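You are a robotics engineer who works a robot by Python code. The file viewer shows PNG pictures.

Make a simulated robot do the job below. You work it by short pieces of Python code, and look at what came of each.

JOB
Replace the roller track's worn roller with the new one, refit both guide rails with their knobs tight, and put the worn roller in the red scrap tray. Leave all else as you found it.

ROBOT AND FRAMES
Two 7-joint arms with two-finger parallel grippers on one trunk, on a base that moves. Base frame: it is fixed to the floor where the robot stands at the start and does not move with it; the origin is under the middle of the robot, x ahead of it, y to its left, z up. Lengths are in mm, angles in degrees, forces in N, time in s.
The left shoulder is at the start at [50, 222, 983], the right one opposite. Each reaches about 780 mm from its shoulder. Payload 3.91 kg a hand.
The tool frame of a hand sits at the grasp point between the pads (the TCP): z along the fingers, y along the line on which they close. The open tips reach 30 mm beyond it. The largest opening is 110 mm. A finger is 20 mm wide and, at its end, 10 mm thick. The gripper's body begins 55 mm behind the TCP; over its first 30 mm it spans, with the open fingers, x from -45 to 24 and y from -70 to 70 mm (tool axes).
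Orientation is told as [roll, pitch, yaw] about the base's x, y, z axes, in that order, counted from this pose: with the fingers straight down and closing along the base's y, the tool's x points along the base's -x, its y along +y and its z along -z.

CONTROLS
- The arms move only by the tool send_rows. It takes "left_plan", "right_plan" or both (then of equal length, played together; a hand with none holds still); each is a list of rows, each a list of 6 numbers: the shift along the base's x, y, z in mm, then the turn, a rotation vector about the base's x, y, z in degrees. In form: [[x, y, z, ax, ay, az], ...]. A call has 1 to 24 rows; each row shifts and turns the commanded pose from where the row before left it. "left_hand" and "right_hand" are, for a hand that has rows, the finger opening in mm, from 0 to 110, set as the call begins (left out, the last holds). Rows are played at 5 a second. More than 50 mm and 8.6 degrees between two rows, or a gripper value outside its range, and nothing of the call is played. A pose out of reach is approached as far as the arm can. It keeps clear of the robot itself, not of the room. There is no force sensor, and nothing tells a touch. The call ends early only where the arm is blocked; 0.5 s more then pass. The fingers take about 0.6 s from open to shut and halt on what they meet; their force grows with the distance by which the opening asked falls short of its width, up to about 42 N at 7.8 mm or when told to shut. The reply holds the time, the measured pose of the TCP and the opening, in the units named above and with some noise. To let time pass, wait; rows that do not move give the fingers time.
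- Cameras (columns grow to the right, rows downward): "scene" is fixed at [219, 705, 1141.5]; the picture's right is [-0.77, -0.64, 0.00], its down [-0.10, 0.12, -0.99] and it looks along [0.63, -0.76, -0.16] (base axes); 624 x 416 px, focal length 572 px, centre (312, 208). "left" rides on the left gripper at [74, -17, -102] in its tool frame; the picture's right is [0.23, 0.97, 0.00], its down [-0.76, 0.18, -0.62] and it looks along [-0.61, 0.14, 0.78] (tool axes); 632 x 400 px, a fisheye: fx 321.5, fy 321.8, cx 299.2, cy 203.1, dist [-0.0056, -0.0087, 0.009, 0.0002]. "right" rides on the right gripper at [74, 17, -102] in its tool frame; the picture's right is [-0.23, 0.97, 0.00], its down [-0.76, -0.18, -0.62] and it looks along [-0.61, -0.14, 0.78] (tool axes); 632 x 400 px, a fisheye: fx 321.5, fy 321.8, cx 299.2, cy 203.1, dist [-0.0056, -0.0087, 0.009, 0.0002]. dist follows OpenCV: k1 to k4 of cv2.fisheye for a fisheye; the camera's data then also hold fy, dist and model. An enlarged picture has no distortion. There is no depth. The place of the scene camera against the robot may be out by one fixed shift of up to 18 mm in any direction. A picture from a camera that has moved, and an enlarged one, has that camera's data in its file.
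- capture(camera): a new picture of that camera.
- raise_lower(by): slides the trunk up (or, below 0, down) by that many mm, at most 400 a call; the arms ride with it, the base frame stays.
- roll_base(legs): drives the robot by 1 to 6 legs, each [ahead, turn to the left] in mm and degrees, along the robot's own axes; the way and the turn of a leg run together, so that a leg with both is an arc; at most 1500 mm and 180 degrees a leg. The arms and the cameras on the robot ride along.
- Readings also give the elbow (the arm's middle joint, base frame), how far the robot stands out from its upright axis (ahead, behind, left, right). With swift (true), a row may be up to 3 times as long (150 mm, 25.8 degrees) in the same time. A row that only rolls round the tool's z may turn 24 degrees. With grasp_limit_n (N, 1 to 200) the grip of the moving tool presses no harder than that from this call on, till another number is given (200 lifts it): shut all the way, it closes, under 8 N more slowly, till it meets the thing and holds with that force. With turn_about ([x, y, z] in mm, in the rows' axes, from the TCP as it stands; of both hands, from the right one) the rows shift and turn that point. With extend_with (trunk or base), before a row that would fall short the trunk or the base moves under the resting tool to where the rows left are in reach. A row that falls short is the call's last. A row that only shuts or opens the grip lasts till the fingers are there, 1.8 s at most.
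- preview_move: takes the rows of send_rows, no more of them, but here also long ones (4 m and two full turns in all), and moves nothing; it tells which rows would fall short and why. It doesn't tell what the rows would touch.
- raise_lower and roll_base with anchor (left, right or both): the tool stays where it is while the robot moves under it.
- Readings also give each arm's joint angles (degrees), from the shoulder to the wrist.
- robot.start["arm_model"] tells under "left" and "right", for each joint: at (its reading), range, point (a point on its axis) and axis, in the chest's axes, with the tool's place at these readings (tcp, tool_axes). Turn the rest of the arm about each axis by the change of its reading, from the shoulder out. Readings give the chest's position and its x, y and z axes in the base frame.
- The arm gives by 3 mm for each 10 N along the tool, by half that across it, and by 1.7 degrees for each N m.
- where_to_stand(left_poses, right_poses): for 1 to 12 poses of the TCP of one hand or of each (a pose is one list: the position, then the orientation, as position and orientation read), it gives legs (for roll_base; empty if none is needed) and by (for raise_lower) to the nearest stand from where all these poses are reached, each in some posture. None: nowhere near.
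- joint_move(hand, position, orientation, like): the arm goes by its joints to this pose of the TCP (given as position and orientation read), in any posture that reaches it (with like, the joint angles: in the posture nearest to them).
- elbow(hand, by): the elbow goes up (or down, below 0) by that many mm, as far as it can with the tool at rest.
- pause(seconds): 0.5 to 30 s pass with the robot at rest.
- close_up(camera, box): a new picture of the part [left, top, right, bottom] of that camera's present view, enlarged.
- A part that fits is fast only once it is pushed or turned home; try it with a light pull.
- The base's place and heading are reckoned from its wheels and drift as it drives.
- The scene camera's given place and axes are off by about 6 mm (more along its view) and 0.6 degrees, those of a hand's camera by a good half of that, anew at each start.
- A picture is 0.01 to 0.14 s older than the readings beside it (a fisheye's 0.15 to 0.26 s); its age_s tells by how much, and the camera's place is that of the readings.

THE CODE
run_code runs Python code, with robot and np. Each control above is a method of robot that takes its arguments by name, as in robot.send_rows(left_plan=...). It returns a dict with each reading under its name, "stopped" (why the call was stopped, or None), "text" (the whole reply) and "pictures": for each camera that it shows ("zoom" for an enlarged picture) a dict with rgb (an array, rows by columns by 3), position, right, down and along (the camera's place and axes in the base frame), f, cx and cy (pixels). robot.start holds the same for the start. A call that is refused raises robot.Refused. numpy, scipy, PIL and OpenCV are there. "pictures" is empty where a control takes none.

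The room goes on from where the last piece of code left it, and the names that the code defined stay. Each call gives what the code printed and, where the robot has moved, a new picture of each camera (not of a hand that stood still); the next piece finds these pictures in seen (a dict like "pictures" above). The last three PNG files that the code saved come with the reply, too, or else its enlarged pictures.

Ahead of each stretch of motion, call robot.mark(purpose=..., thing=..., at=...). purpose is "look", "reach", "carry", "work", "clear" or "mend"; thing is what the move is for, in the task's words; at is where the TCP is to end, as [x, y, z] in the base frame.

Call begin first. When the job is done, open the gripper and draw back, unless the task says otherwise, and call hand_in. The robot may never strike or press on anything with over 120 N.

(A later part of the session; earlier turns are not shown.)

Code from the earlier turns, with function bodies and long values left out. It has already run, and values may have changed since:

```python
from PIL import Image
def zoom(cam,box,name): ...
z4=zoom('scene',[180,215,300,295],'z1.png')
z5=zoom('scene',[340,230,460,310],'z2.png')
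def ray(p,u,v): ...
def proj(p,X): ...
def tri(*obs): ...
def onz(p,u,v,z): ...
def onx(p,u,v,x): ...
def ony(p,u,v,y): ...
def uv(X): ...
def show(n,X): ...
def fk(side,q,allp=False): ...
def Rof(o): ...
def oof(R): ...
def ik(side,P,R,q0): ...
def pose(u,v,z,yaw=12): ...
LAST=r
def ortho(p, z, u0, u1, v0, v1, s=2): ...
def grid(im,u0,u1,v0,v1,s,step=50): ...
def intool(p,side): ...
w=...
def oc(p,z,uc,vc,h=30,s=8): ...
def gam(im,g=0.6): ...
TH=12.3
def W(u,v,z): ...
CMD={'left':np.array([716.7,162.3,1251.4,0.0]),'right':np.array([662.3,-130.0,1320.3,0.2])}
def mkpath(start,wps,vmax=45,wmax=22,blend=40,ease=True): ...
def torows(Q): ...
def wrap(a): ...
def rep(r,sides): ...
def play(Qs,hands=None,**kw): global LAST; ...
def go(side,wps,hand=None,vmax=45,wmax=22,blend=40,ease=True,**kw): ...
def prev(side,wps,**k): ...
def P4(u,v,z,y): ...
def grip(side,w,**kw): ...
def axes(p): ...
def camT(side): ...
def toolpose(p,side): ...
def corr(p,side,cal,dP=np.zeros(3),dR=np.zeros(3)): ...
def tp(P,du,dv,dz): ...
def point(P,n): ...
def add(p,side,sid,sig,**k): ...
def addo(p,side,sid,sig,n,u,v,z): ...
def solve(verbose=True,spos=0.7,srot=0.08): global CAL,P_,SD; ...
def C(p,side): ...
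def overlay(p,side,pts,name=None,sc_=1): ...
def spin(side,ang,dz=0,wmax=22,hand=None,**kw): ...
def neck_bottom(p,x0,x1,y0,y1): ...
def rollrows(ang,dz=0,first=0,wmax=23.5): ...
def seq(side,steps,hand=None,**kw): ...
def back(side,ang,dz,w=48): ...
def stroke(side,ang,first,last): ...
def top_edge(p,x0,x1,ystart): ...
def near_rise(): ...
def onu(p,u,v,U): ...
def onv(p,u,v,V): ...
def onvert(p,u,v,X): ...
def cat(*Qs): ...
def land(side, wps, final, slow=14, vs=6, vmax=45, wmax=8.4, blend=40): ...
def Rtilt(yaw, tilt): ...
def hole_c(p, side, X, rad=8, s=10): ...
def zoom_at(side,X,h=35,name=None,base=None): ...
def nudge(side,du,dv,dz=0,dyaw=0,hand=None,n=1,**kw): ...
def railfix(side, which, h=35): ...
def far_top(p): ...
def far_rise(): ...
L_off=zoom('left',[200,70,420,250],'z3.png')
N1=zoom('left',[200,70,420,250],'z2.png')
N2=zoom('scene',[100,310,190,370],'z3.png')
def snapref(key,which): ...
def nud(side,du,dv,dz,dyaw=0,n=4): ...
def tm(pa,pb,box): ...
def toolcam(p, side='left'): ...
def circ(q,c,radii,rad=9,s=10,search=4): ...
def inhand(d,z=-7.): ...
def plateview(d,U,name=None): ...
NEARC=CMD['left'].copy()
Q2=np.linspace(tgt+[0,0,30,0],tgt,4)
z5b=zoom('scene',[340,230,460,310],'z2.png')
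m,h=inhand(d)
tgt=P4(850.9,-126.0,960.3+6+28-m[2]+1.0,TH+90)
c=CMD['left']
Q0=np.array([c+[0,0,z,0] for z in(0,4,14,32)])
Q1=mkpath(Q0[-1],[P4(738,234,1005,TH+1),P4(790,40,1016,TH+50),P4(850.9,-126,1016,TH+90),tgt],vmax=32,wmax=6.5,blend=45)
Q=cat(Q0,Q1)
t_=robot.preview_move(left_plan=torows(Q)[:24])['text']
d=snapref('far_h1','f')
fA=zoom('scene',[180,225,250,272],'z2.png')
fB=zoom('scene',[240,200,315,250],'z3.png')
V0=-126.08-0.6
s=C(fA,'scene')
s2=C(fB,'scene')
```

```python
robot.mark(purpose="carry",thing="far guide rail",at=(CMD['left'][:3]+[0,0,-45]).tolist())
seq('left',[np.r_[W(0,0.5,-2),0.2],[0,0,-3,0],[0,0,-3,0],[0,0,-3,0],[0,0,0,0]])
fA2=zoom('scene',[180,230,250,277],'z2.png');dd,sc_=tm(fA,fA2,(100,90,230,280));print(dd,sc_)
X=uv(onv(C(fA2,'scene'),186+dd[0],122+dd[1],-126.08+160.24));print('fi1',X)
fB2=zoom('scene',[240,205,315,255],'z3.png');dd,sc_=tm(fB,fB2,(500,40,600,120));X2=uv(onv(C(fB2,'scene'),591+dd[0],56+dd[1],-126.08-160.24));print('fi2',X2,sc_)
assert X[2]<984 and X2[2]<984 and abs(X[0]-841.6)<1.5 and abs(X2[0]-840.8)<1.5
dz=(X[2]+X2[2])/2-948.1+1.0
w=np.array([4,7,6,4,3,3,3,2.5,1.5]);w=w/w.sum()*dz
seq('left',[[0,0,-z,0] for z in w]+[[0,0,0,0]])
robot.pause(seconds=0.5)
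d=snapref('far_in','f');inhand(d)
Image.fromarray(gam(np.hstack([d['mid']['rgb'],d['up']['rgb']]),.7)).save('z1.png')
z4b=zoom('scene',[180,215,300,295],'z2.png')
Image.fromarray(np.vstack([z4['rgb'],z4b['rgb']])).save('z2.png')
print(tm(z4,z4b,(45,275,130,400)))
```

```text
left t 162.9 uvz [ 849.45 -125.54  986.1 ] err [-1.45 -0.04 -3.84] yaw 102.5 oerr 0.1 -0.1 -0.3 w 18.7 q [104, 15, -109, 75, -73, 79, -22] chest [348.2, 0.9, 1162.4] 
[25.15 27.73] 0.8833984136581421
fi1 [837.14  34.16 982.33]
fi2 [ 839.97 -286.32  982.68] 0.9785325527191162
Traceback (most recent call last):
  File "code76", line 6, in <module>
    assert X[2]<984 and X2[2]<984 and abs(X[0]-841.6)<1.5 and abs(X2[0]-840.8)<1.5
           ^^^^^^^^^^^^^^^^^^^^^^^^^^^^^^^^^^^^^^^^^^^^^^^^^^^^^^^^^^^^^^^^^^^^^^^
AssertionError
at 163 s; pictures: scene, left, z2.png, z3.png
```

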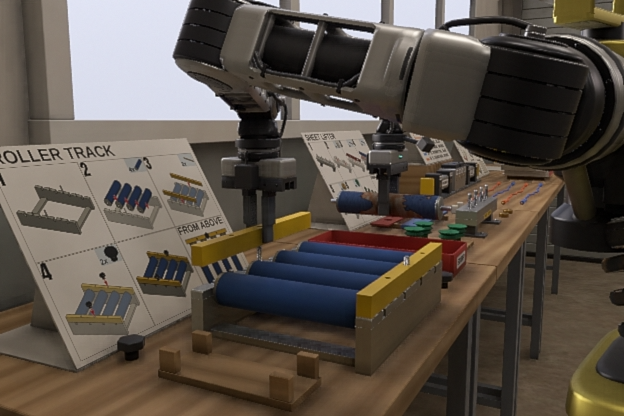

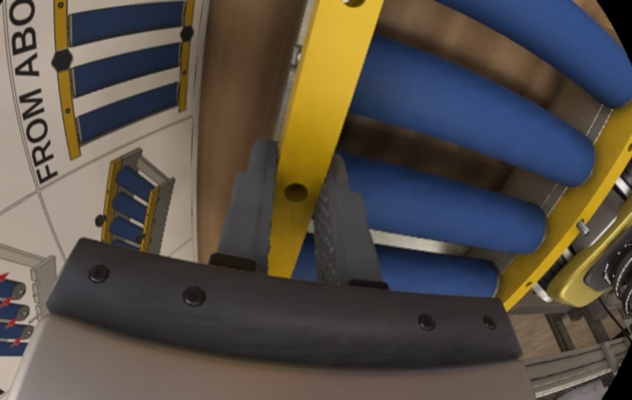

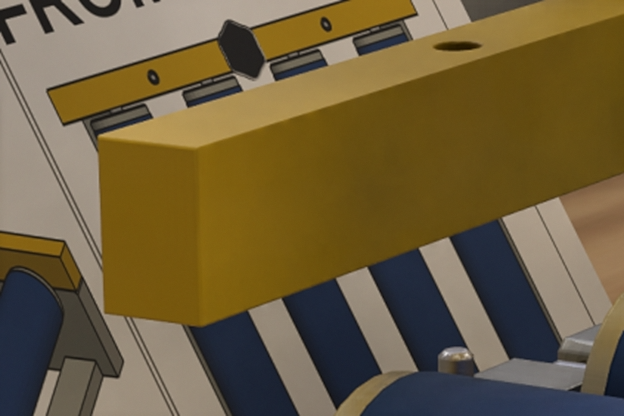

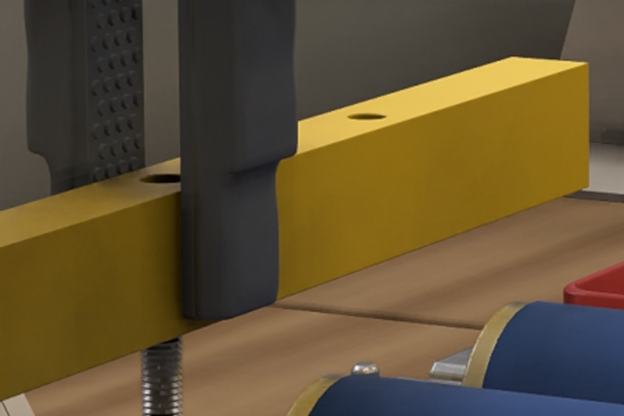

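```python
X=uv(onv(C(fA2,'scene'),198,148,-126.08+160.24));print(X,uv(onv(C(fA2,'scene'),99,138,-126.08+160.24)),uv(onv(C(fA2,'scene'),457,46,-126.08+78.35)))
assert X[2]<984 and abs(X[0]-841.6)<1.6
dz=(X[2]+X2[2])/2-948.1+1.0
w=np.array([4,7,6,4,3,3,3,2.5,1.5]);w=w/w.sum()*dz
st=np.array([[0,0,-z,0] for z in w]+[[0,0,0,0]]);st[0,:2]=W(0.9,0,0)[:2]
seq('left',st)
robot.pause(seconds=0.5)
d=snapref('far_in','f');inhand(d)
Image.fromarray(gam(np.hstack([d['mid']['rgb'],d['up']['rgb']]),.7)).save('z1.png')
z4b=zoom('scene',[180,215,300,295],'z2.png')
Image.fromarray(np.vstack([z4['rgb'],z4b['rgb']])).save('z2.png')
print(tm(z4,z4b,(45,275,130,400)))
```

```text
[839.61  34.16 982.36] [858.47  34.16 982.04] [849.42 -47.73 982.43]
Traceback (most recent call last):
  File "code77", line 2, in <module>
    assert X[2]<984 and abs(X[0]-841.6)<1.6
           ^^^^^^^^^^^^^^^^^^^^^^^^^^^^^^^^
AssertionError
at 163 s; pictures: none, as the robot has not moved
```

```python
robot.pause(seconds=0.5)
d=snapref('far_h2','f');inhand(d)
Image.fromarray(plateview(d,855)).save('z1.png')
```

```text
centre hole [-0.82 -0.03 -5.68] pin hole [-79.18  -0.32  -5.68] r 4.97 3.98 yaw 0.21
hand [ 850.71 -125.85  987.7 ]
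at 163 s; pictures: scene, z1.png
```

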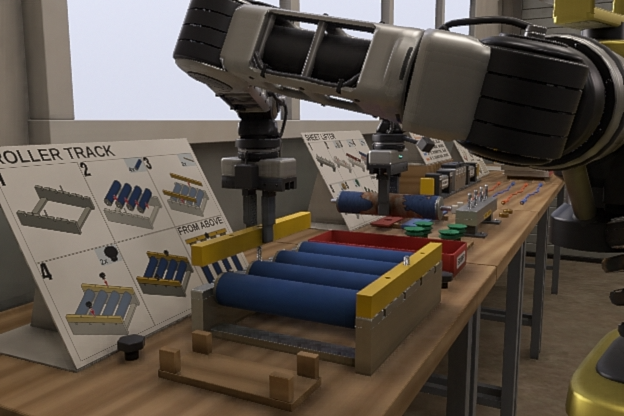

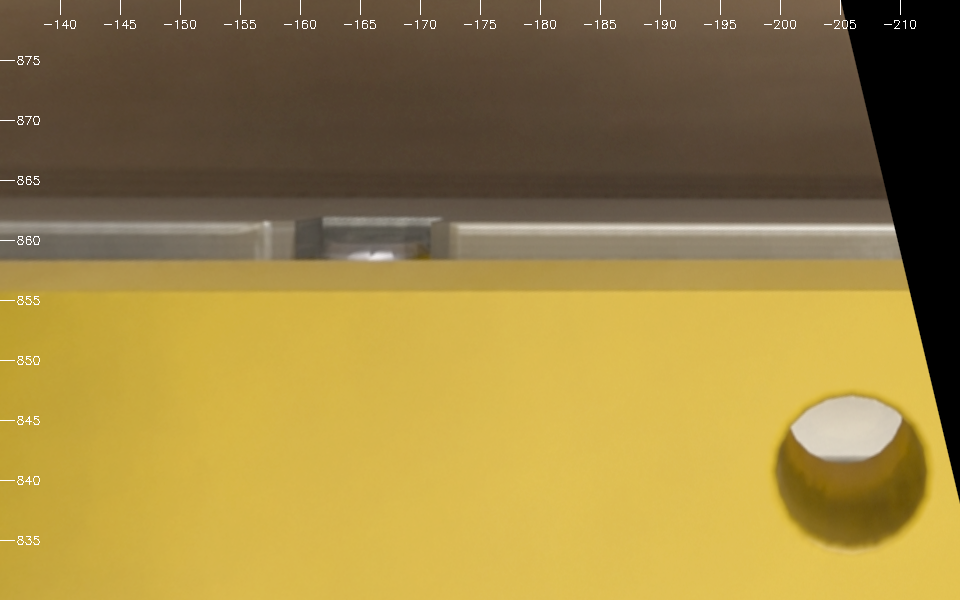

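```python
dz=982.4-948.1+1.2
w=np.array([4,7,6,4,3,3,3,2.5,1.5]);w=w/w.sum()*dz
st=np.array([[0,0,-z,0] for z in w]+[[0,0,0,0]]);st[0,:2]=W(0.9,0.7,0)[:2];st[0,3]=-0.12
seq('left',st)
robot.pause(seconds=0.5)
d=snapref('far_in','f');inhand(d)
Image.fromarray(gam(np.hstack([d['mid']['rgb'],d['up']['rgb']]),.7)).save('z1.png')
z4b=zoom('scene',[180,215,300,295],'z2.png')
Image.fromarray(np.vstack([z4['rgb'],z4b['rgb']])).save('z2.png')
print(tm(z4,z4b,(45,275,130,400)))
```

```text
left t 165.5 uvz [ 850.97 -125.16  953.5 ] err [-0.83 -0.36 -0.94] yaw 102.4 oerr 0.0 -0.2 -0.18 w 18.7 q [100, 15, -111, 75, -75, 76, -21] chest [348.1, 0.9, 1162.5] 
centre hole [-0.83 -0.   -6.02] pin hole [-79.18  -0.16  -6.02] r 4.91 4.0 yaw 0.12
(array([0.4 , 0.25], dtype=float32), 0.9699235558509827)
at 166 s; pictures: scene, left, z1.png, z2.png
```

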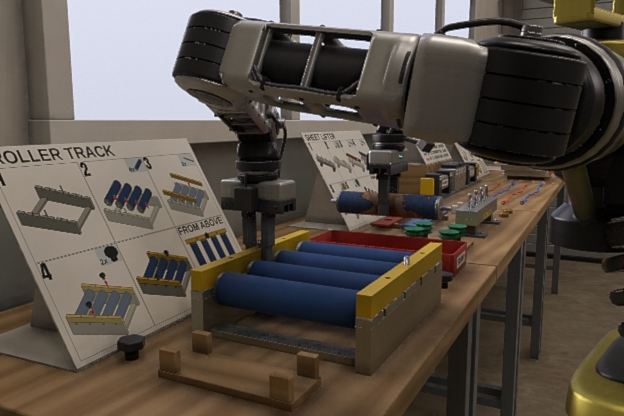

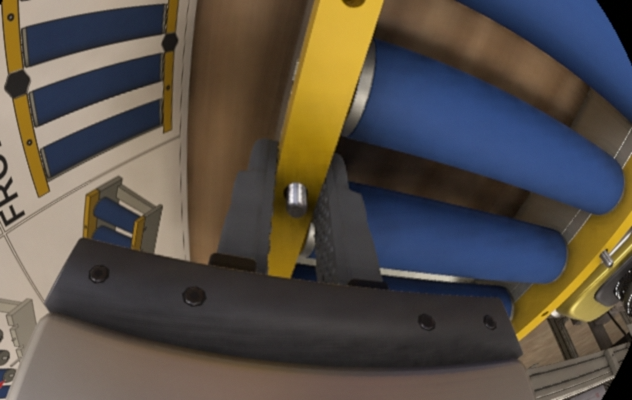

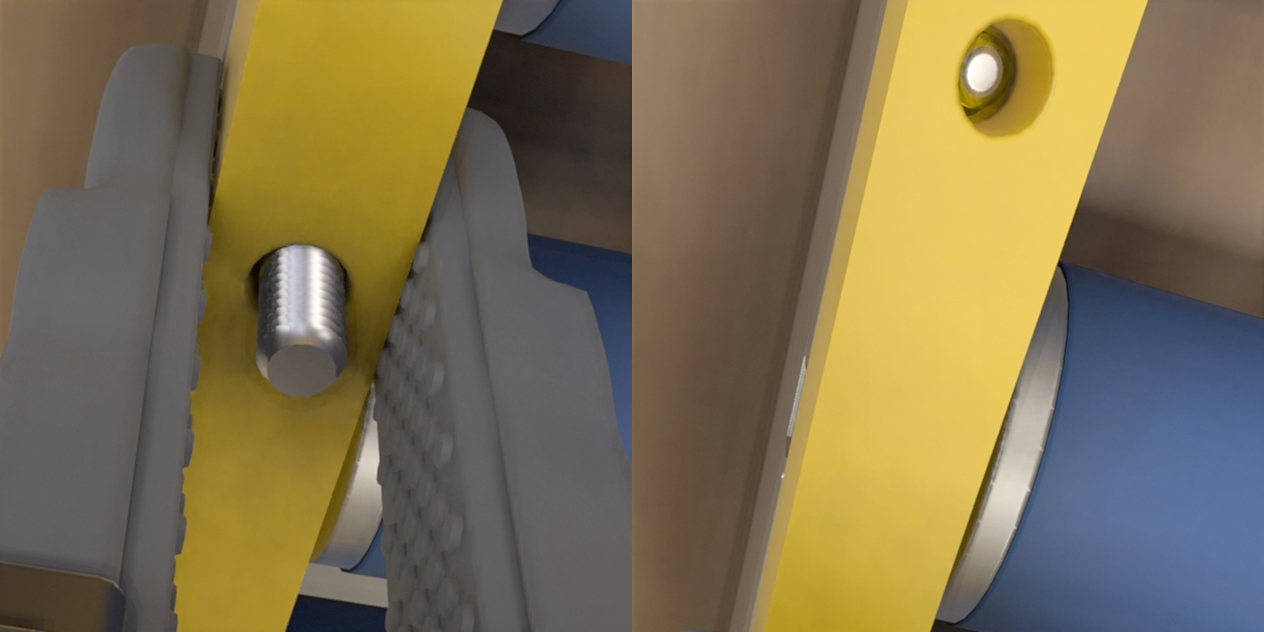

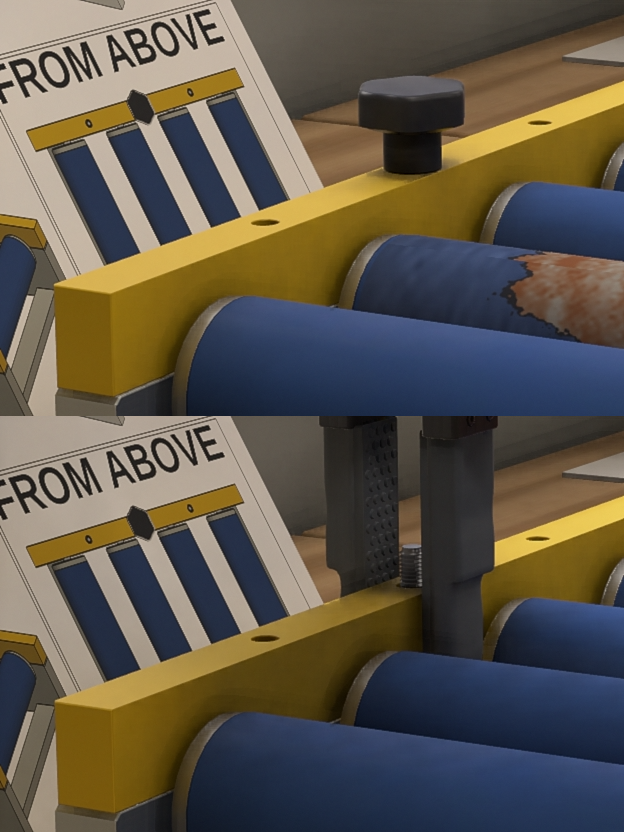

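```python
FARC2=CMD['left'].copy();print(uv(FARC2[:3]))
robot.mark(purpose="clear",thing="far guide rail",at=(CMD['left'][:3]+[0,0,26]).tolist())
c=CMD['left']
Q0=np.array([c+[0,0,z,0] for z in(0,0,8,26)])
play({'left':Q0},{'left':47})
tgt=P4(887.0,121.3,888.0,TH)
robot.mark(purpose="reach",thing="far guide rail's knob",at=tgt[:3].tolist())
Q1=mkpath(Q0[-1],[c+[0,0,58,0],P4(885,121.3,1005,TH),tgt+[0,0,30,0]],vmax=45,wmax=8.4,blend=35)
play({'left':cat(Q1,np.linspace(tgt+[0,0,30,0],tgt,4))})
robot.pause(seconds=0.5)
N3=zoom('left',[200,70,420,250],'z2.png')
N4=zoom('scene',[100,310,190,370],'z3.png')
Image.fromarray(gam(np.hstack([N1['rgb'],N3['rgb']]),.6)).save('z2.png')
Image.fromarray(np.vstack([N2['rgb'],N4['rgb']])).save('z3.png')
print(tm(N1,N3,(165,270,385,490)),tm(N2,N4,(5,150,150,385)))
```

```text
[ 851.8  -124.8   954.44]
left t 167.3 uvz [ 851.09 -124.16  980.7 ] err [-0.71  0.64  0.26] yaw 102.4 oerr 0.0 -0.2 -0.18 w 46.8 q [103, 15, -109, 75, -74, 79, -22] chest [348.0, 0.9, 1162.4] 
left t 171.0 uvz [887.29 120.75 885.3 ] err [ 0.29 -0.55 -2.7 ] yaw 12.3 oerr -0.1 -0.1 -0.2 w 46.8 q [92, 51, -110, 85, -87, 72, -134] chest [348.1, 0.9, 1163.1] 
(array([4.91, 1.97], dtype=float32), 0.9731785655021667) (array([0.09, 0.33], dtype=float32), 0.9648599028587341)
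at 172 s; pictures: scene, left, z2.png, z3.png
```

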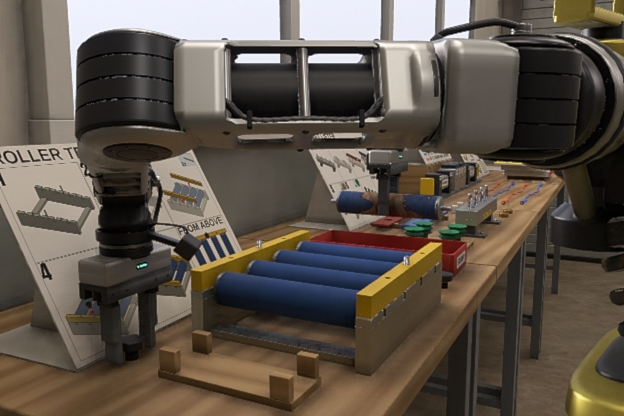

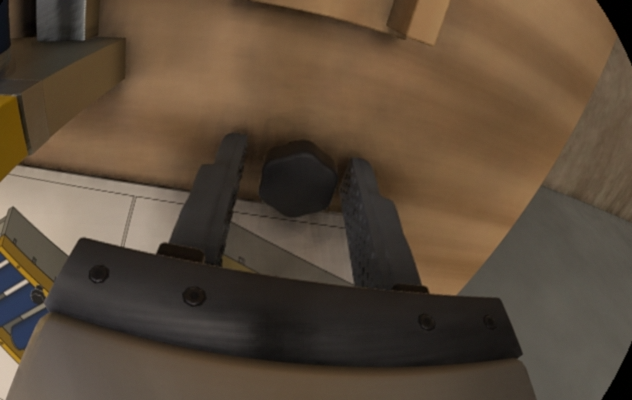

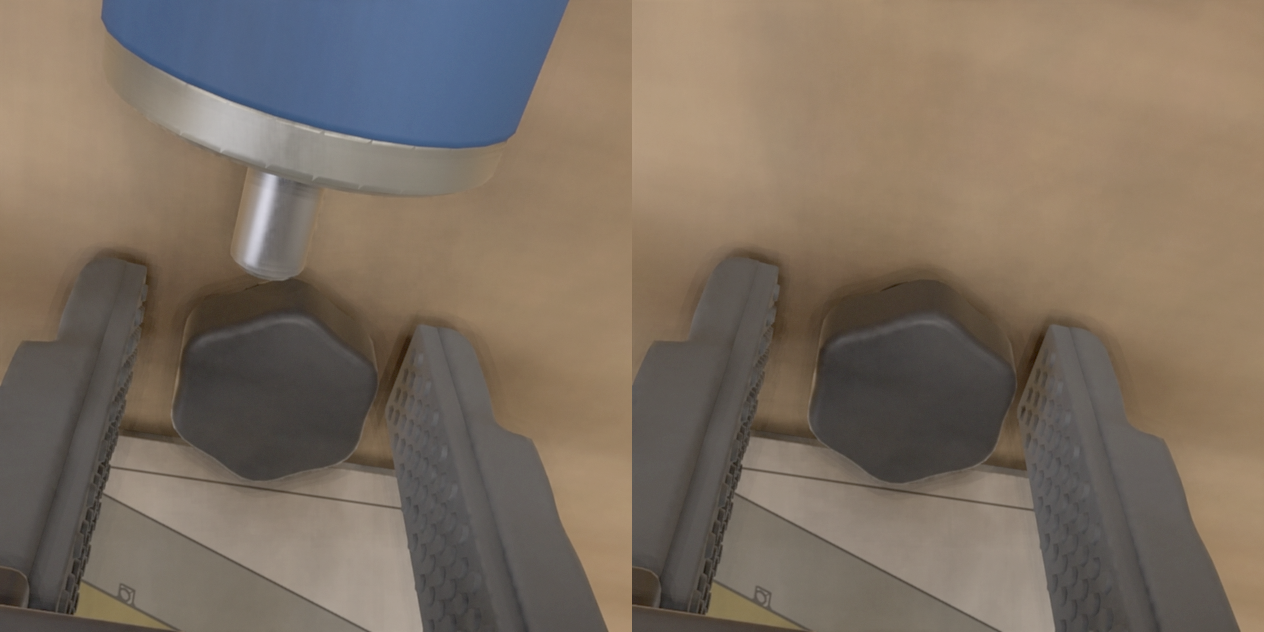

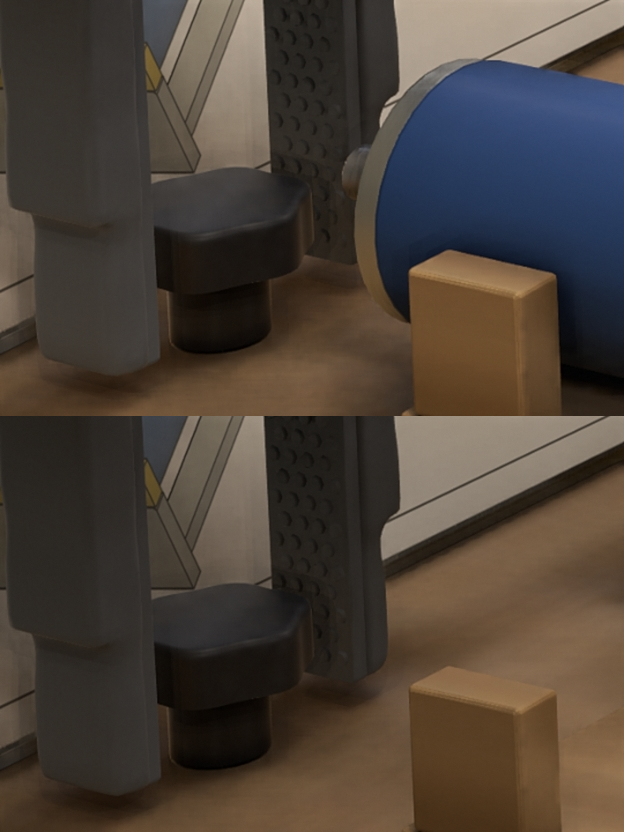

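```python
seq('left',[np.r_[W(0,0.7,0),0],np.zeros(4),np.zeros(4)],hand=0)
assert 31<LAST['left_width']<34
N5=zoom('left',[200,70,420,250],'z1.png');print(tm(L_off,N5,(185,290,370,475)))
tgt=P4(851.4,-125.7,1004,274.3)
robot.mark(purpose="carry",thing="far guide rail's knob",at=tgt[:3].tolist())
c=CMD['left']
Q0=np.array([c+[0,0,z,0] for z in(0,6,24)])
Q1=mkpath(Q0[-1],[P4(886,122,1005,TH),P4(852,-122,1022,270),tgt],vmax=36,wmax=20,blend=25)
Q=cat(Q0,Q1);print(len(Q)-1)
for q in Q:print(uv(q[:3]).round(0),round(q[3]),end=';')
t_=robot.preview_move(left_plan=torows(Q)[:24])['text'];print(t_);assert 'every row' in t_
play({'left':Q},swift=True)
robot.pause(seconds=0.5)
U1=zoom('left',[200,70,420,250],'z1.png');print(tm(L_off,U1,(185,290,370,475)))
U2=zoom('scene',[220,205,300,258],'z2.png')
U3=zoom('left',[200,0,460,280],'z3.png')
```

```text
left t 172.5 uvz [886.57 121.22 886.5 ] err [-0.43 -0.78 -1.5 ] yaw 12.3 oerr -0.1 -0.1 -0.2 w 32.6 q [92, 51, -110, 85, -87, 72, -134] chest [348.0, 0.9, 1163.1] 
(array([-2.45, 13.72], dtype=float32), 0.5127344131469727)
19
[887. 122. 888.] 12;[887. 122. 894.] 12;[887. 122. 912.] 12;[887. 122. 930.] 12;[886. 122. 965.] 12;[885. 116. 999.] 19;[ 883.   97. 1007.] 38;[ 880.   79. 1008.] 58;[ 877.   60. 1009.] 78;[ 875.   41. 1011.] 98;[ 872.   22. 1012.] 118;[ 870.    4. 1013.] 137;[ 867.  -15. 1015.] 157;[ 864.  -34. 1016.] 177;[ 862.  -52. 1017.] 197;[ 859.  -71. 1018.] 216;[ 856.  -90. 1020.] 236;[ 854. -109. 1020.] 256;[ 852. -122. 1016.] 271;[ 851. -126. 1004.] 274;every row is in reach
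left t 176.7 uvz [ 849.57 -125.46 1002.1 ] err [-1.83  0.24 -1.9 ] yaw 274.3 oerr -0.1 0.0 -0.1 w 32.6 q [114, 11, -123, 75, -59, 72, 146] chest [348.7, 0.7, 1163.1] 
(array([ 0.36, -0.44], dtype=float32), 0.8989707827568054)
at 177 s; pictures: scene, left, z1.png, z2.png, z3.png
```

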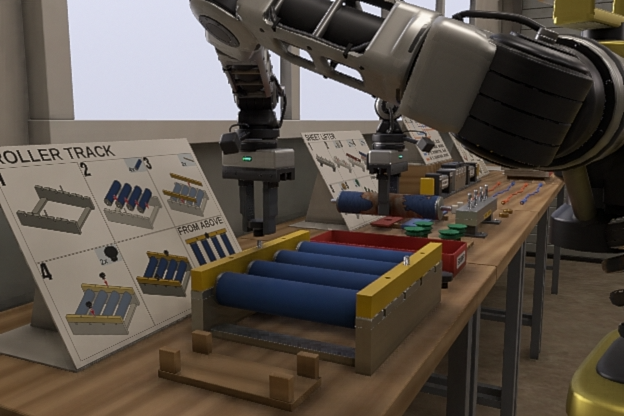

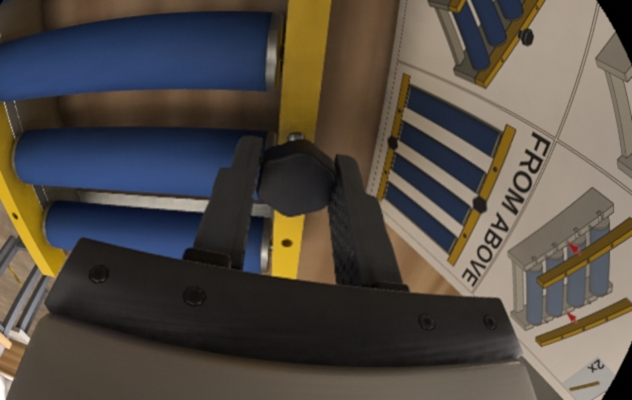

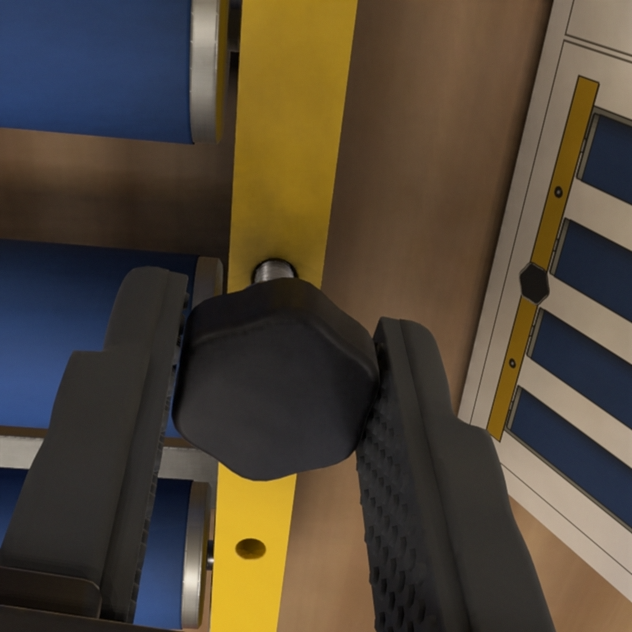

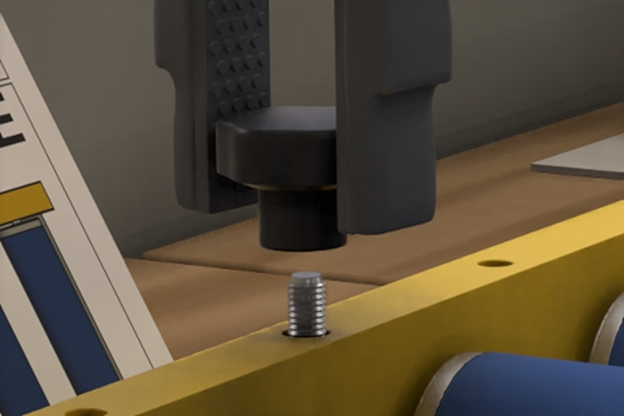

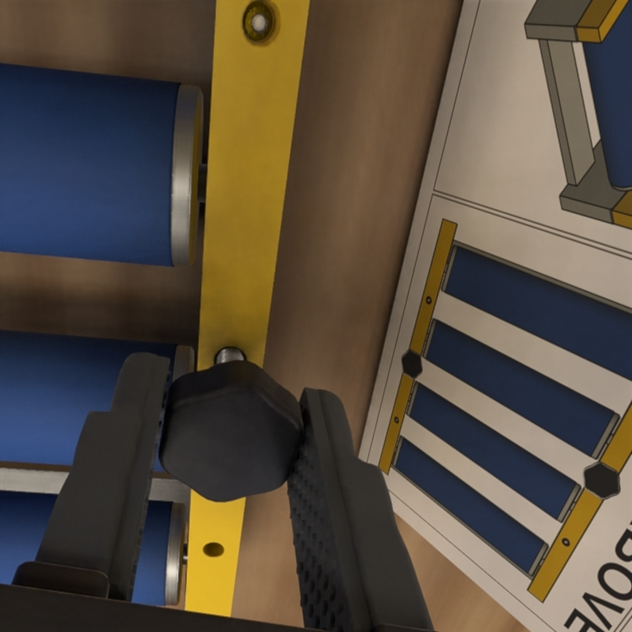

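```python
def railmid(side,which):
    b=robot.capture(camera=side)['pictures'][side];out=[]
    for n in(which+'h1',which+'h2'):
        X=point(P_,n);p=zoom_at(side,X,40,base=b);c,r_=circ(C(p,side),uv(X),(3.7,4.0,4.3));out.append(c)
    hand=uv(toolpose(b,side)[0]);cam=uv(C(b,side)['position']);k=2*P_['b']/np.linalg.norm(out[0]-out[1])
    mid=cam+((out[0]+out[1])/2-cam)*k
    print('holes',out,'k',round(k,4),'rail middle - hand',mid-hand);return mid-hand
d=railmid('left','f')
Image.fromarray(gam(oc(toolcam(U1),-10.3,0,0,25,12),.5)).save('z1.png')
```

```text
holes [array([845.07, -50.14, 948.1 ]), array([ 850.78, -203.53,  948.1 ])] k 1.0209 rail middle - hand [ -2.51  -4.51 -58.4 ]
at 177 s; pictures: z1.png
```

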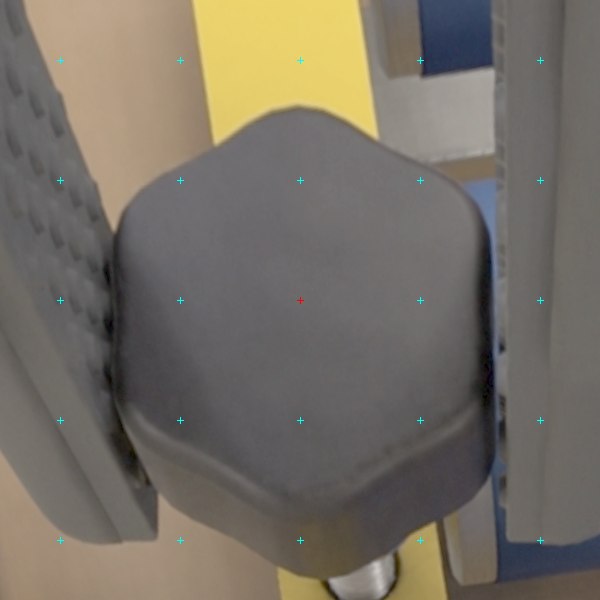

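```python
q=C(U3,'left');hand=uv(toolpose(U3,'left')[0])
a=uv(onz(q,259,22,948.1));b_=uv(onz(q,213,549.5,948.1));cam=uv(q['position']);k=2*P_['b']/np.linalg.norm(a-b_)
mid=cam+((a+b_)/2-cam)*k;print(a,b_,k,'mid-hand',mid-hand)
print('centre hole - hand',cam+(uv(onz(C(U1,'left'),274,277,948.1))-cam)*k-hand)
s=C(U2,'scene');Xk=point(P_,'fk');print('knob bottom',uv(onvert(s,303,243,Xk)),'stud top',uv(onvert(s,306.5,275,Xk)))
qo=C(L_off,'left');print('when it came off: pin hole-hand',uv(onz(qo,264,585,948.1))-uv(toolpose(L_off,'left')[0]),'now',uv(onz(C(U1,'left'),250.5,549,948.1))-hand)
```

```text
[850.01 -45.94 948.1 ] [ 850.6  -203.44  948.1 ] 0.9949467809670477 mid-hand [ -0.22  -0.26 -54.41]
centre hole - hand [ -0.14   0.48 -54.41]
knob bottom [ 851.23 -125.73  966.9 ] stud top [ 850.72 -126.05  960.18]
when it came off: pin hole-hand [  4.77 -78.9  -42.54] now [  0.27 -79.48 -55.19]
at 177 s; pictures: none, as the robot has not moved
```

```python
robot.mark(purpose="carry",thing="far guide rail's knob",at=(CMD['left'][:3]+[0,0,-16]).tolist())
seq('left',[np.r_[W(0.2,-0.9,-3),0],[0,0,-3,0],[0,0,-3,0],[0,0,-3,0],[0,0,0,0]])
print('rise',far_rise())
h=far_rise()
assert h<8.5
seq('left',[[0,0,-2,0],[0,0,-(h-3.75-2)-1.5,0],[0,0,0,0],[0,0,0,0]])
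print('rise',far_rise())
```

```text
left t 178.6 uvz [ 851.4 -127.4  988.4] err [-0.2 -0.8 -3.6] yaw 274.3 oerr -0.2 0.0 -0.3 w 32.6 q [112, 11, -123, 75, -60, 71, 146] chest [348.5, 0.7, 1163.1] 
rise 5.143686253058903
left t 179.5 uvz [ 849.94 -127.08  987.7 ] err [-1.66 -0.48 -1.42] yaw 274.3 oerr -0.1 0.0 -0.3 w 32.6 q [112, 11, -123, 75, -60, 70, 146] chest [348.3, 0.6, 1163.1] 
rise 3.734563795175179
at 180 s; pictures: scene, left, z2.png
```

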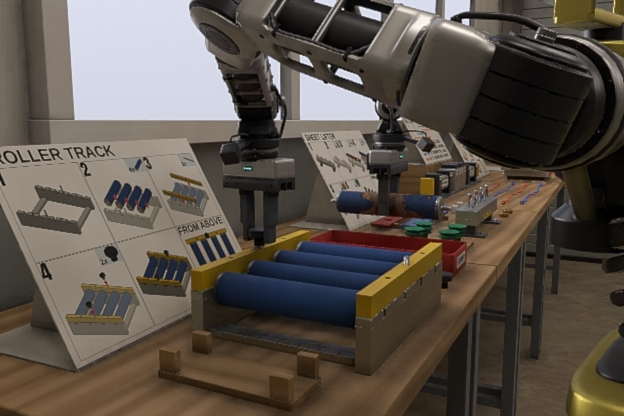

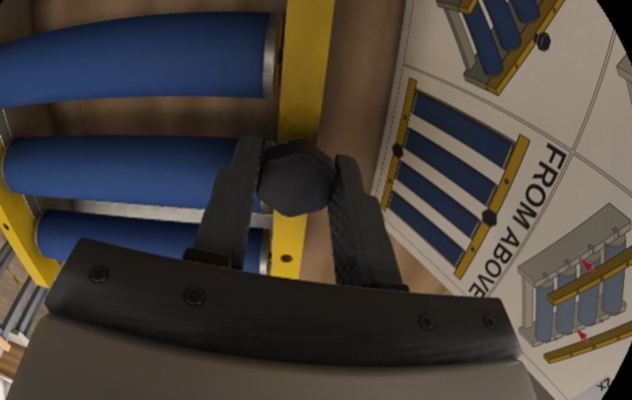

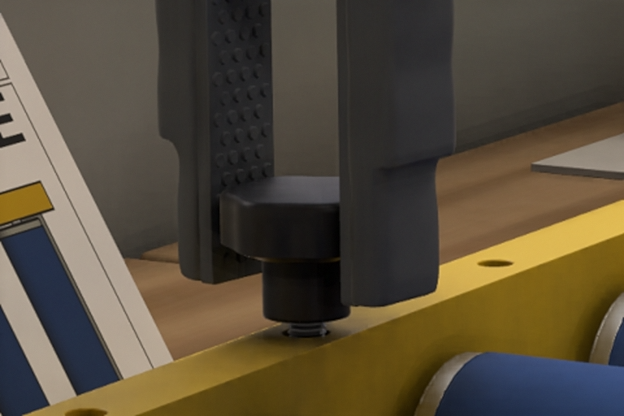

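```python
robot.mark(purpose="work",thing="far guide rail's knob",at=(CMD['left'][:3]+[0,0,-3]).tolist())
st=rollrows(-300,-0.5,-0.5,wmax=21);st[0,:2]=W(0.2,0.8,0)[:2]
seq('left',st)
tin=300;h=far_rise();print('turned',tin,'rise',round(h,2),'expected',round(3.75-tin/288,2))
if abs(h-(3.75-tin/288))<0.35:
    for i in range(2):
        back('left',300,1.0 if i==0 else 0)
        stroke('left',-300,-0.5,-0.54);tin+=300
        h=far_rise();print('turned',tin,'rise',round(h,2),'expected',round(3.75-tin/288,2))
        if abs(h-(3.75-tin/288))>0.35:break
```

```text
left t 183.1 uvz [ 850.62 -126.31  986.5 ] err [-1.18 -0.51 -1.62] yaw -25.7 oerr -0.1 -0.3 -0.4 w 32.6 q [98, 17, -100, 76, -81, 84, -148] chest [348.8, 0.4, 1163.1] 
turned 300 rise 2.67 expected 2.71
left t 186.9 uvz [ 851.17 -125.2   988.3 ] err [-0.63  0.6  -0.82] yaw 274.3 oerr 0.0 -0.2 -0.0 w 47.6 q [112, 12, -123, 75, -60, 70, 146] chest [349.0, 0.6, 1163.9] 
left t 190.9 uvz [ 848.77 -124.47  986.6 ] err [-3.03  1.33 -1.48] yaw -25.7 oerr 0.0 0.1 -0.4 w 32.8 q [97, 17, -99, 75, -81, 85, -149] chest [348.6, 0.6, 1163.5] 
turned 600 rise 1.63 expected 1.67
left t 194.9 uvz [ 850.46 -125.15  985.8 ] err [-1.34  0.65 -2.28] yaw 274.3 oerr -0.1 0.1 -0.0 w 47.9 q [111, 12, -122, 75, -62, 71, 147] chest [349.2, 1.6, 1163.3] 
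left t 198.9 uvz [ 851.61 -125.5   985.8 ] err [-0.19  0.3  -1.24] yaw -25.7 oerr -0.2 0.2 -0.8 w 32.6 q [98, 17, -100, 75, -81, 85, -149] chest [348.7, 1.4, 1163.2] 
turned 900 rise 0.56 expected 0.62
at 199 s; pictures: scene, left, z2.png
```

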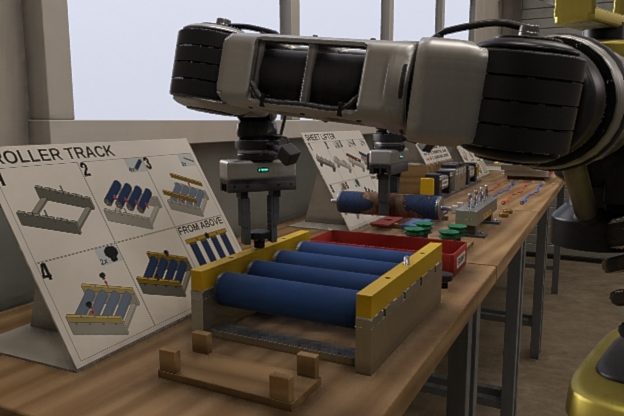

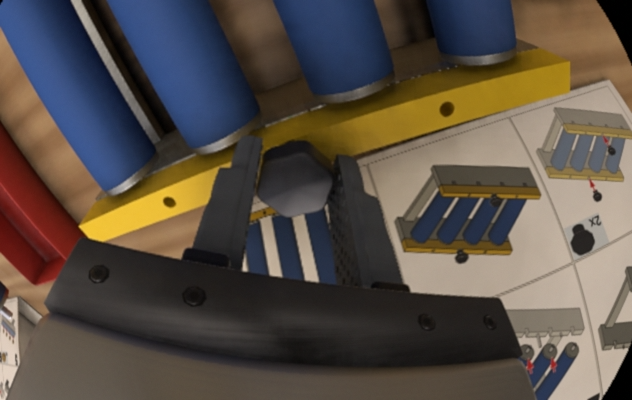

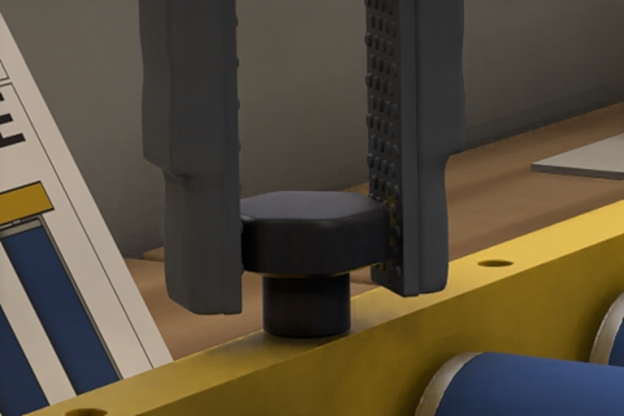

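```python
back('left',240,0.3)
stroke('left',-150,-0.3,-0.4);tin+=150
print('turned',tin,'rise',far_rise())
def tighten(side,step=6,nmax=12,lim=1.6,w0=None):
    global tin
    w0=w0 or LAST[side+'_width']
    for i in range(nmax):
        r=seq(side,[[0,0,0,-step]]);tin+=step
        e=wrap(r[side+'_orientation'][2]-CMD[side][3])
        print('   turned',tin,'twist',round(e,2),'dw',round(r[side+'_width']-w0,2))
        if e>lim or r[side+'_width']-w0>0.9:break
tighten('left')
V1=zoom('left',[200,70,420,250],'z1.png');print('rise',far_rise())
```

```text
left t 202.3 uvz [ 850.14 -124.26  986.6 ] err [-1.66  1.54 -0.74] yaw 214.3 oerr -0.2 -0.1 -0.3 w 47.8 q [107, 14, -115, 75, -68, 76, 88] chest [348.2, 0.3, 1161.4] 
left t 204.9 uvz [ 849.82 -124.8   985.6 ] err [-1.98  1.   -1.04] yaw 64.3 oerr -0.2 0.1 -0.1 w 33.2 q [101, 16, -104, 76, -77, 82, -59] chest [348.6, 1.2, 1161.2] 
turned 1050 rise 9.424967860403518
left t 205.5 uvz [ 849.74 -124.68  985.6 ] err [-2.06  1.12 -1.04] yaw 58.3 oerr -0.2 0.3 -0.4 w 33.2 q [100, 16, -104, 76, -78, 82, -65] chest [348.8, 1.4, 1161.2] 
   turned 1056 twist -0.4 dw 0.0
left t 206.1 uvz [ 849.77 -124.59  985.6 ] err [-2.03  1.21 -1.04] yaw 52.3 oerr -0.3 0.4 -0.3 w 33.2 q [100, 16, -103, 76, -78, 82, -71] chest [348.4, 1.5, 1161.2] 
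   turned 1062 twist -0.3 dw 0.0
left t 206.6 uvz [ 849.69 -124.47  985.5 ] err [-2.11  1.33 -1.14] yaw 46.3 oerr -0.3 0.2 -0.4 w 33.2 q [100, 16, -103, 76, -78, 83, -77] chest [348.5, 1.6, 1161.2] 
   turned 1068 twist -0.4 dw 0.0
left t 207.1 uvz [ 849.59 -124.45  985.5 ] err [-2.21  1.35 -1.14] yaw 40.3 oerr -0.4 0.1 -0.5 w 33.2 q [100, 16, -102, 76, -79, 83, -83] chest [348.5, 1.5, 1161.2] 
   turned 1074 twist -0.5 dw 0.0
left t 207.6 uvz [ 849.51 -124.33  985.5 ] err [-2.29  1.47 -1.14] yaw 34.3 oerr -0.2 0.1 -0.2 w 33.2 q [99, 17, -102, 76, -79, 83, -88] chest [348.5, 1.6, 1161.2] 
   turned 1080 twist -0.2 dw 0.0
left t 208.1 uvz [ 849.54 -124.23  985.5 ] err [-2.26  1.57 -1.14] yaw 28.3 oerr -0.4 0.1 -0.0 w 33.2 q [99, 17, -101, 76, -79, 83, -94] chest [348.4, 1.6, 1161.3] 
   turned 1086 twist -0.0 dw 0.0
left t 208.6 uvz [ 850.53 -125.78  985.6 ] err [-1.27  0.02 -1.04] yaw 22.3 oerr -0.3 0.0 -0.1 w 33.2 q [99, 17, -101, 76, -80, 84, -100] chest [348.2, 1.5, 1161.2] 
   turned 1092 twist -0.1 dw 0.0
left t 209.1 uvz [ 850.45 -125.66  985.6 ] err [-1.35  0.14 -1.04] yaw 16.3 oerr -0.2 0.1 0.1 w 33.2 q [98, 17, -101, 76, -80, 84, -106] chest [348.5, 1.5, 1161.2] 
   turned 1098 twist 0.1 dw 0.0
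left t 209.6 uvz [ 850.47 -125.56  985.5 ] err [-1.33  0.24 -1.14] yaw 10.3 oerr -0.4 0.1 0.3 w 33.2 q [98, 17, -100, 76, -80, 84, -112] chest [348.3, 1.5, 1161.2] 
   turned 1104 twist 0.3 dw 0.0
left t 210.2 uvz [ 850.42 -125.34  985.6 ] err [-1.38  0.46 -1.04] yaw 4.3 oerr -0.5 0.1 0.8 w 33.1 q [98, 17, -100, 76, -80, 84, -118] chest [348.2, 1.5, 1161.2] 
   turned 1110 twist 0.8 dw -0.1
left t 210.8 uvz [ 850.61 -125.38  985.7 ] err [-1.19  0.42 -0.94] yaw -1.7 oerr -0.3 0.1 0.9 w 33.1 q [98, 17, -100, 76, -80, 85, -124] chest [348.5, 1.3, 1161.2] 
   turned 1116 twist 0.9 dw -0.1
left t 211.6 uvz [ 850.93 -125.35  985.8 ] err [-0.87  0.45 -0.84] yaw -7.7 oerr -0.3 0.1 0.7 w 33.1 q [98, 17, -99, 76, -81, 85, -129] chest [348.4, 1.4, 1161.2] 
   turned 1122 twist 0.7 dw -0.1
rise -0.14883885060533464
at 212 s; pictures: scene, left, z1.png, z2.png
```

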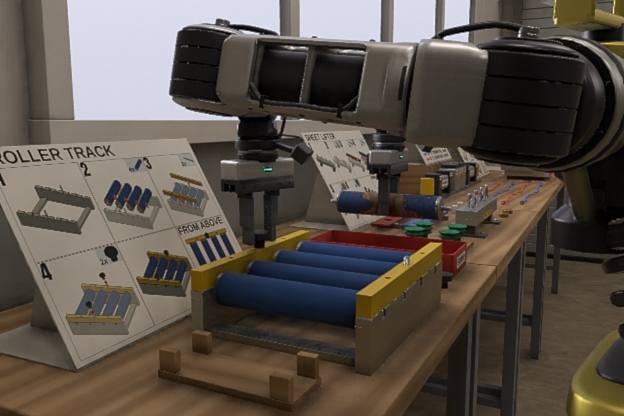

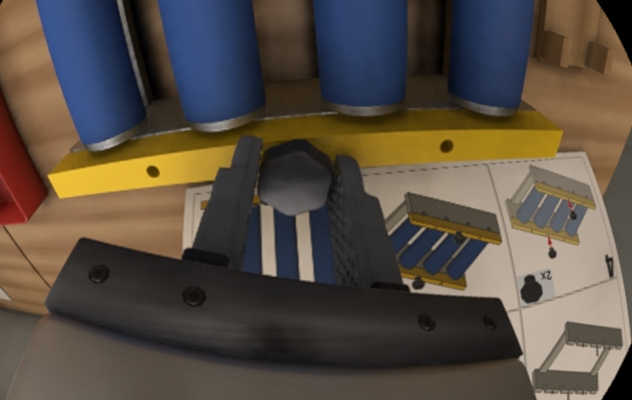

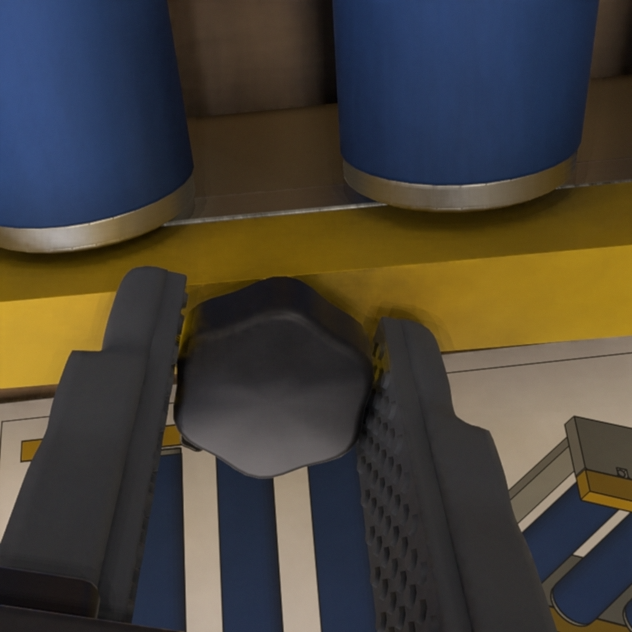

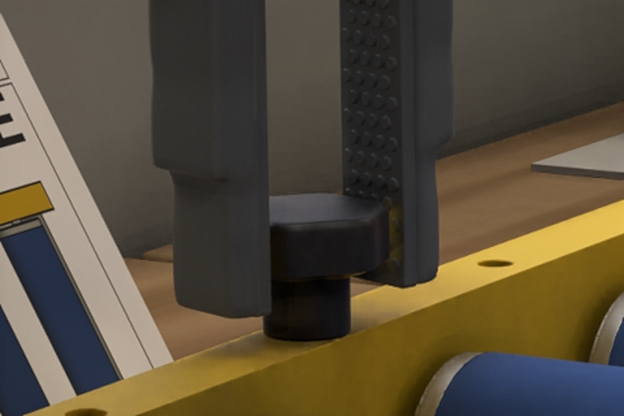

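```python
Image.fromarray(gam(np.hstack([oc(toolcam(U1),-10.3,0,0,25,12),oc(toolcam(V1),-11.3,0,0,25,12)]),.5)).save('z1.png')
z4b=zoom('scene',[180,215,300,295],'z2.png');print(tm(z4,z4b,(45,275,130,400)))
z5b=zoom('scene',[340,230,460,310],'z2.png');print(tm(z5,z5b,(500,170,540,390)))
```

```text
(array([0.47, 0.36], dtype=float32), 0.9575603008270264)
(array([-1, 26]), 0.5210815072059631)
at 212 s; pictures: z1.png, z2.png
```

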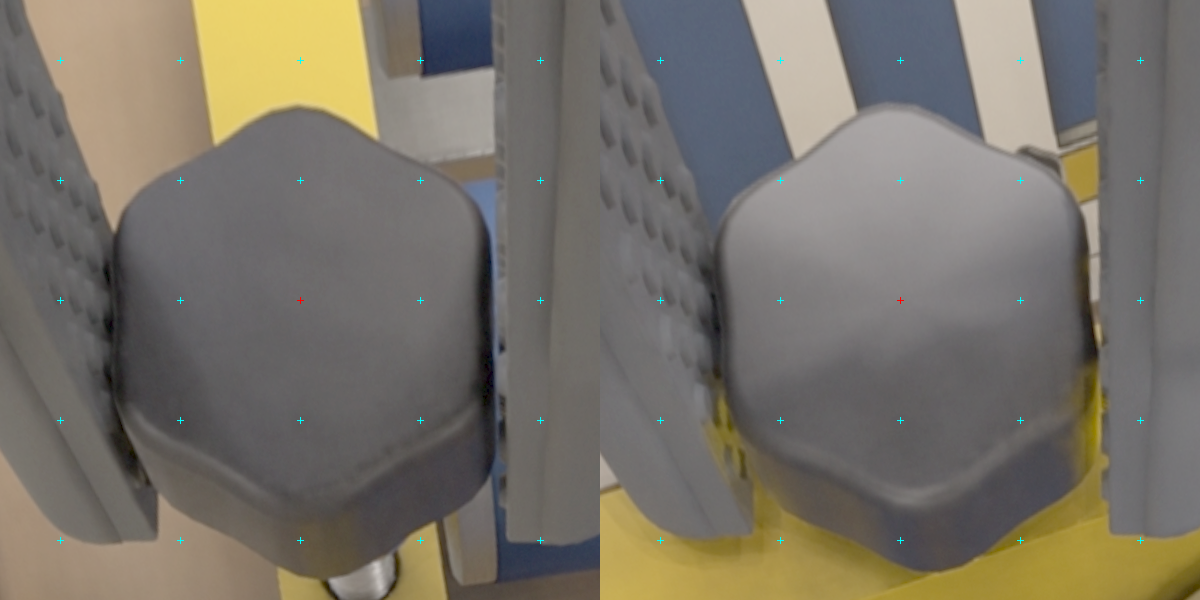

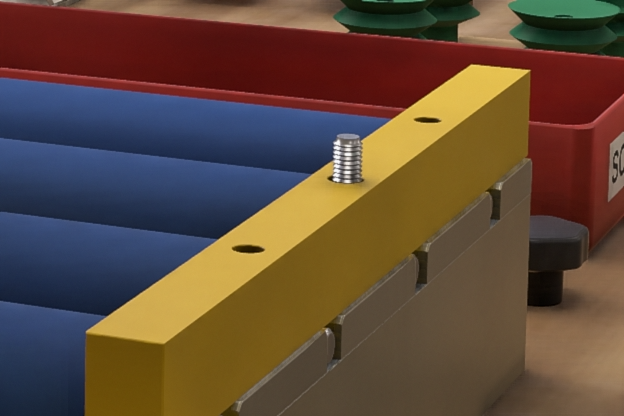

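```python
ims=[oc(toolcam(V1),-11.3,0,0,25,8)]
for i in range(3):
    r=seq('left',[[0,0,0,-6],[0,0,0,0],[0,0,0,0]]);tin+=6
    e=wrap(r['left_orientation'][2]-CMD['left'][3]);print('  turned',tin,'twist',round(e,2),'w',r['left_width'],'rise',far_rise())
    V2=robot.close_up(camera='left',box=[200,70,420,250])['pictures']['zoom'];ims.append(oc(toolcam(V2),-11.3,0,0,25,8))
    if e>1.8 or r['left_width']>34:break
Image.fromarray(gam(np.hstack(ims),.5)).save('z1.png')
z4b=zoom('scene',[180,215,300,295],'z3.png');print(tm(z4,z4b,(45,275,130,400)))
```

```text
left t 212.2 uvz [ 851.25 -127.16  986.3 ] err [-0.55 -1.36 -0.34] yaw -13.7 oerr -0.2 -0.3 0.6 w 32.8 q [98, 17, -100, 76, -81, 84, -136] chest [349.2, 0.0, 1164.9] 
  turned 1128 twist 0.6 w 32.8 rise -0.15389563390347824
left t 212.9 uvz [ 851.25 -127.16  986.3 ] err [-0.55 -1.36 -0.34] yaw -19.7 oerr -0.4 -0.1 0.3 w 32.6 q [98, 17, -100, 75, -81, 84, -142] chest [349.2, 0.0, 1164.9] 
  turned 1134 twist 0.3 w 32.6 rise -0.15982862453780916
left t 213.6 uvz [ 850.78 -126.96  986.4 ] err [-1.02 -1.16 -0.24] yaw -25.7 oerr -0.5 -0.1 0.7 w 32.8 q [97, 17, -99, 75, -81, 84, -148] chest [349.0, 0.2, 1164.9] 
  turned 1140 twist 0.7 w 32.8 rise -0.15381480296840563
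(array([0.49, 0.34], dtype=float32), 0.9588444828987122)
at 214 s; pictures: scene, left, z2.png, z1.png, z3.png
```

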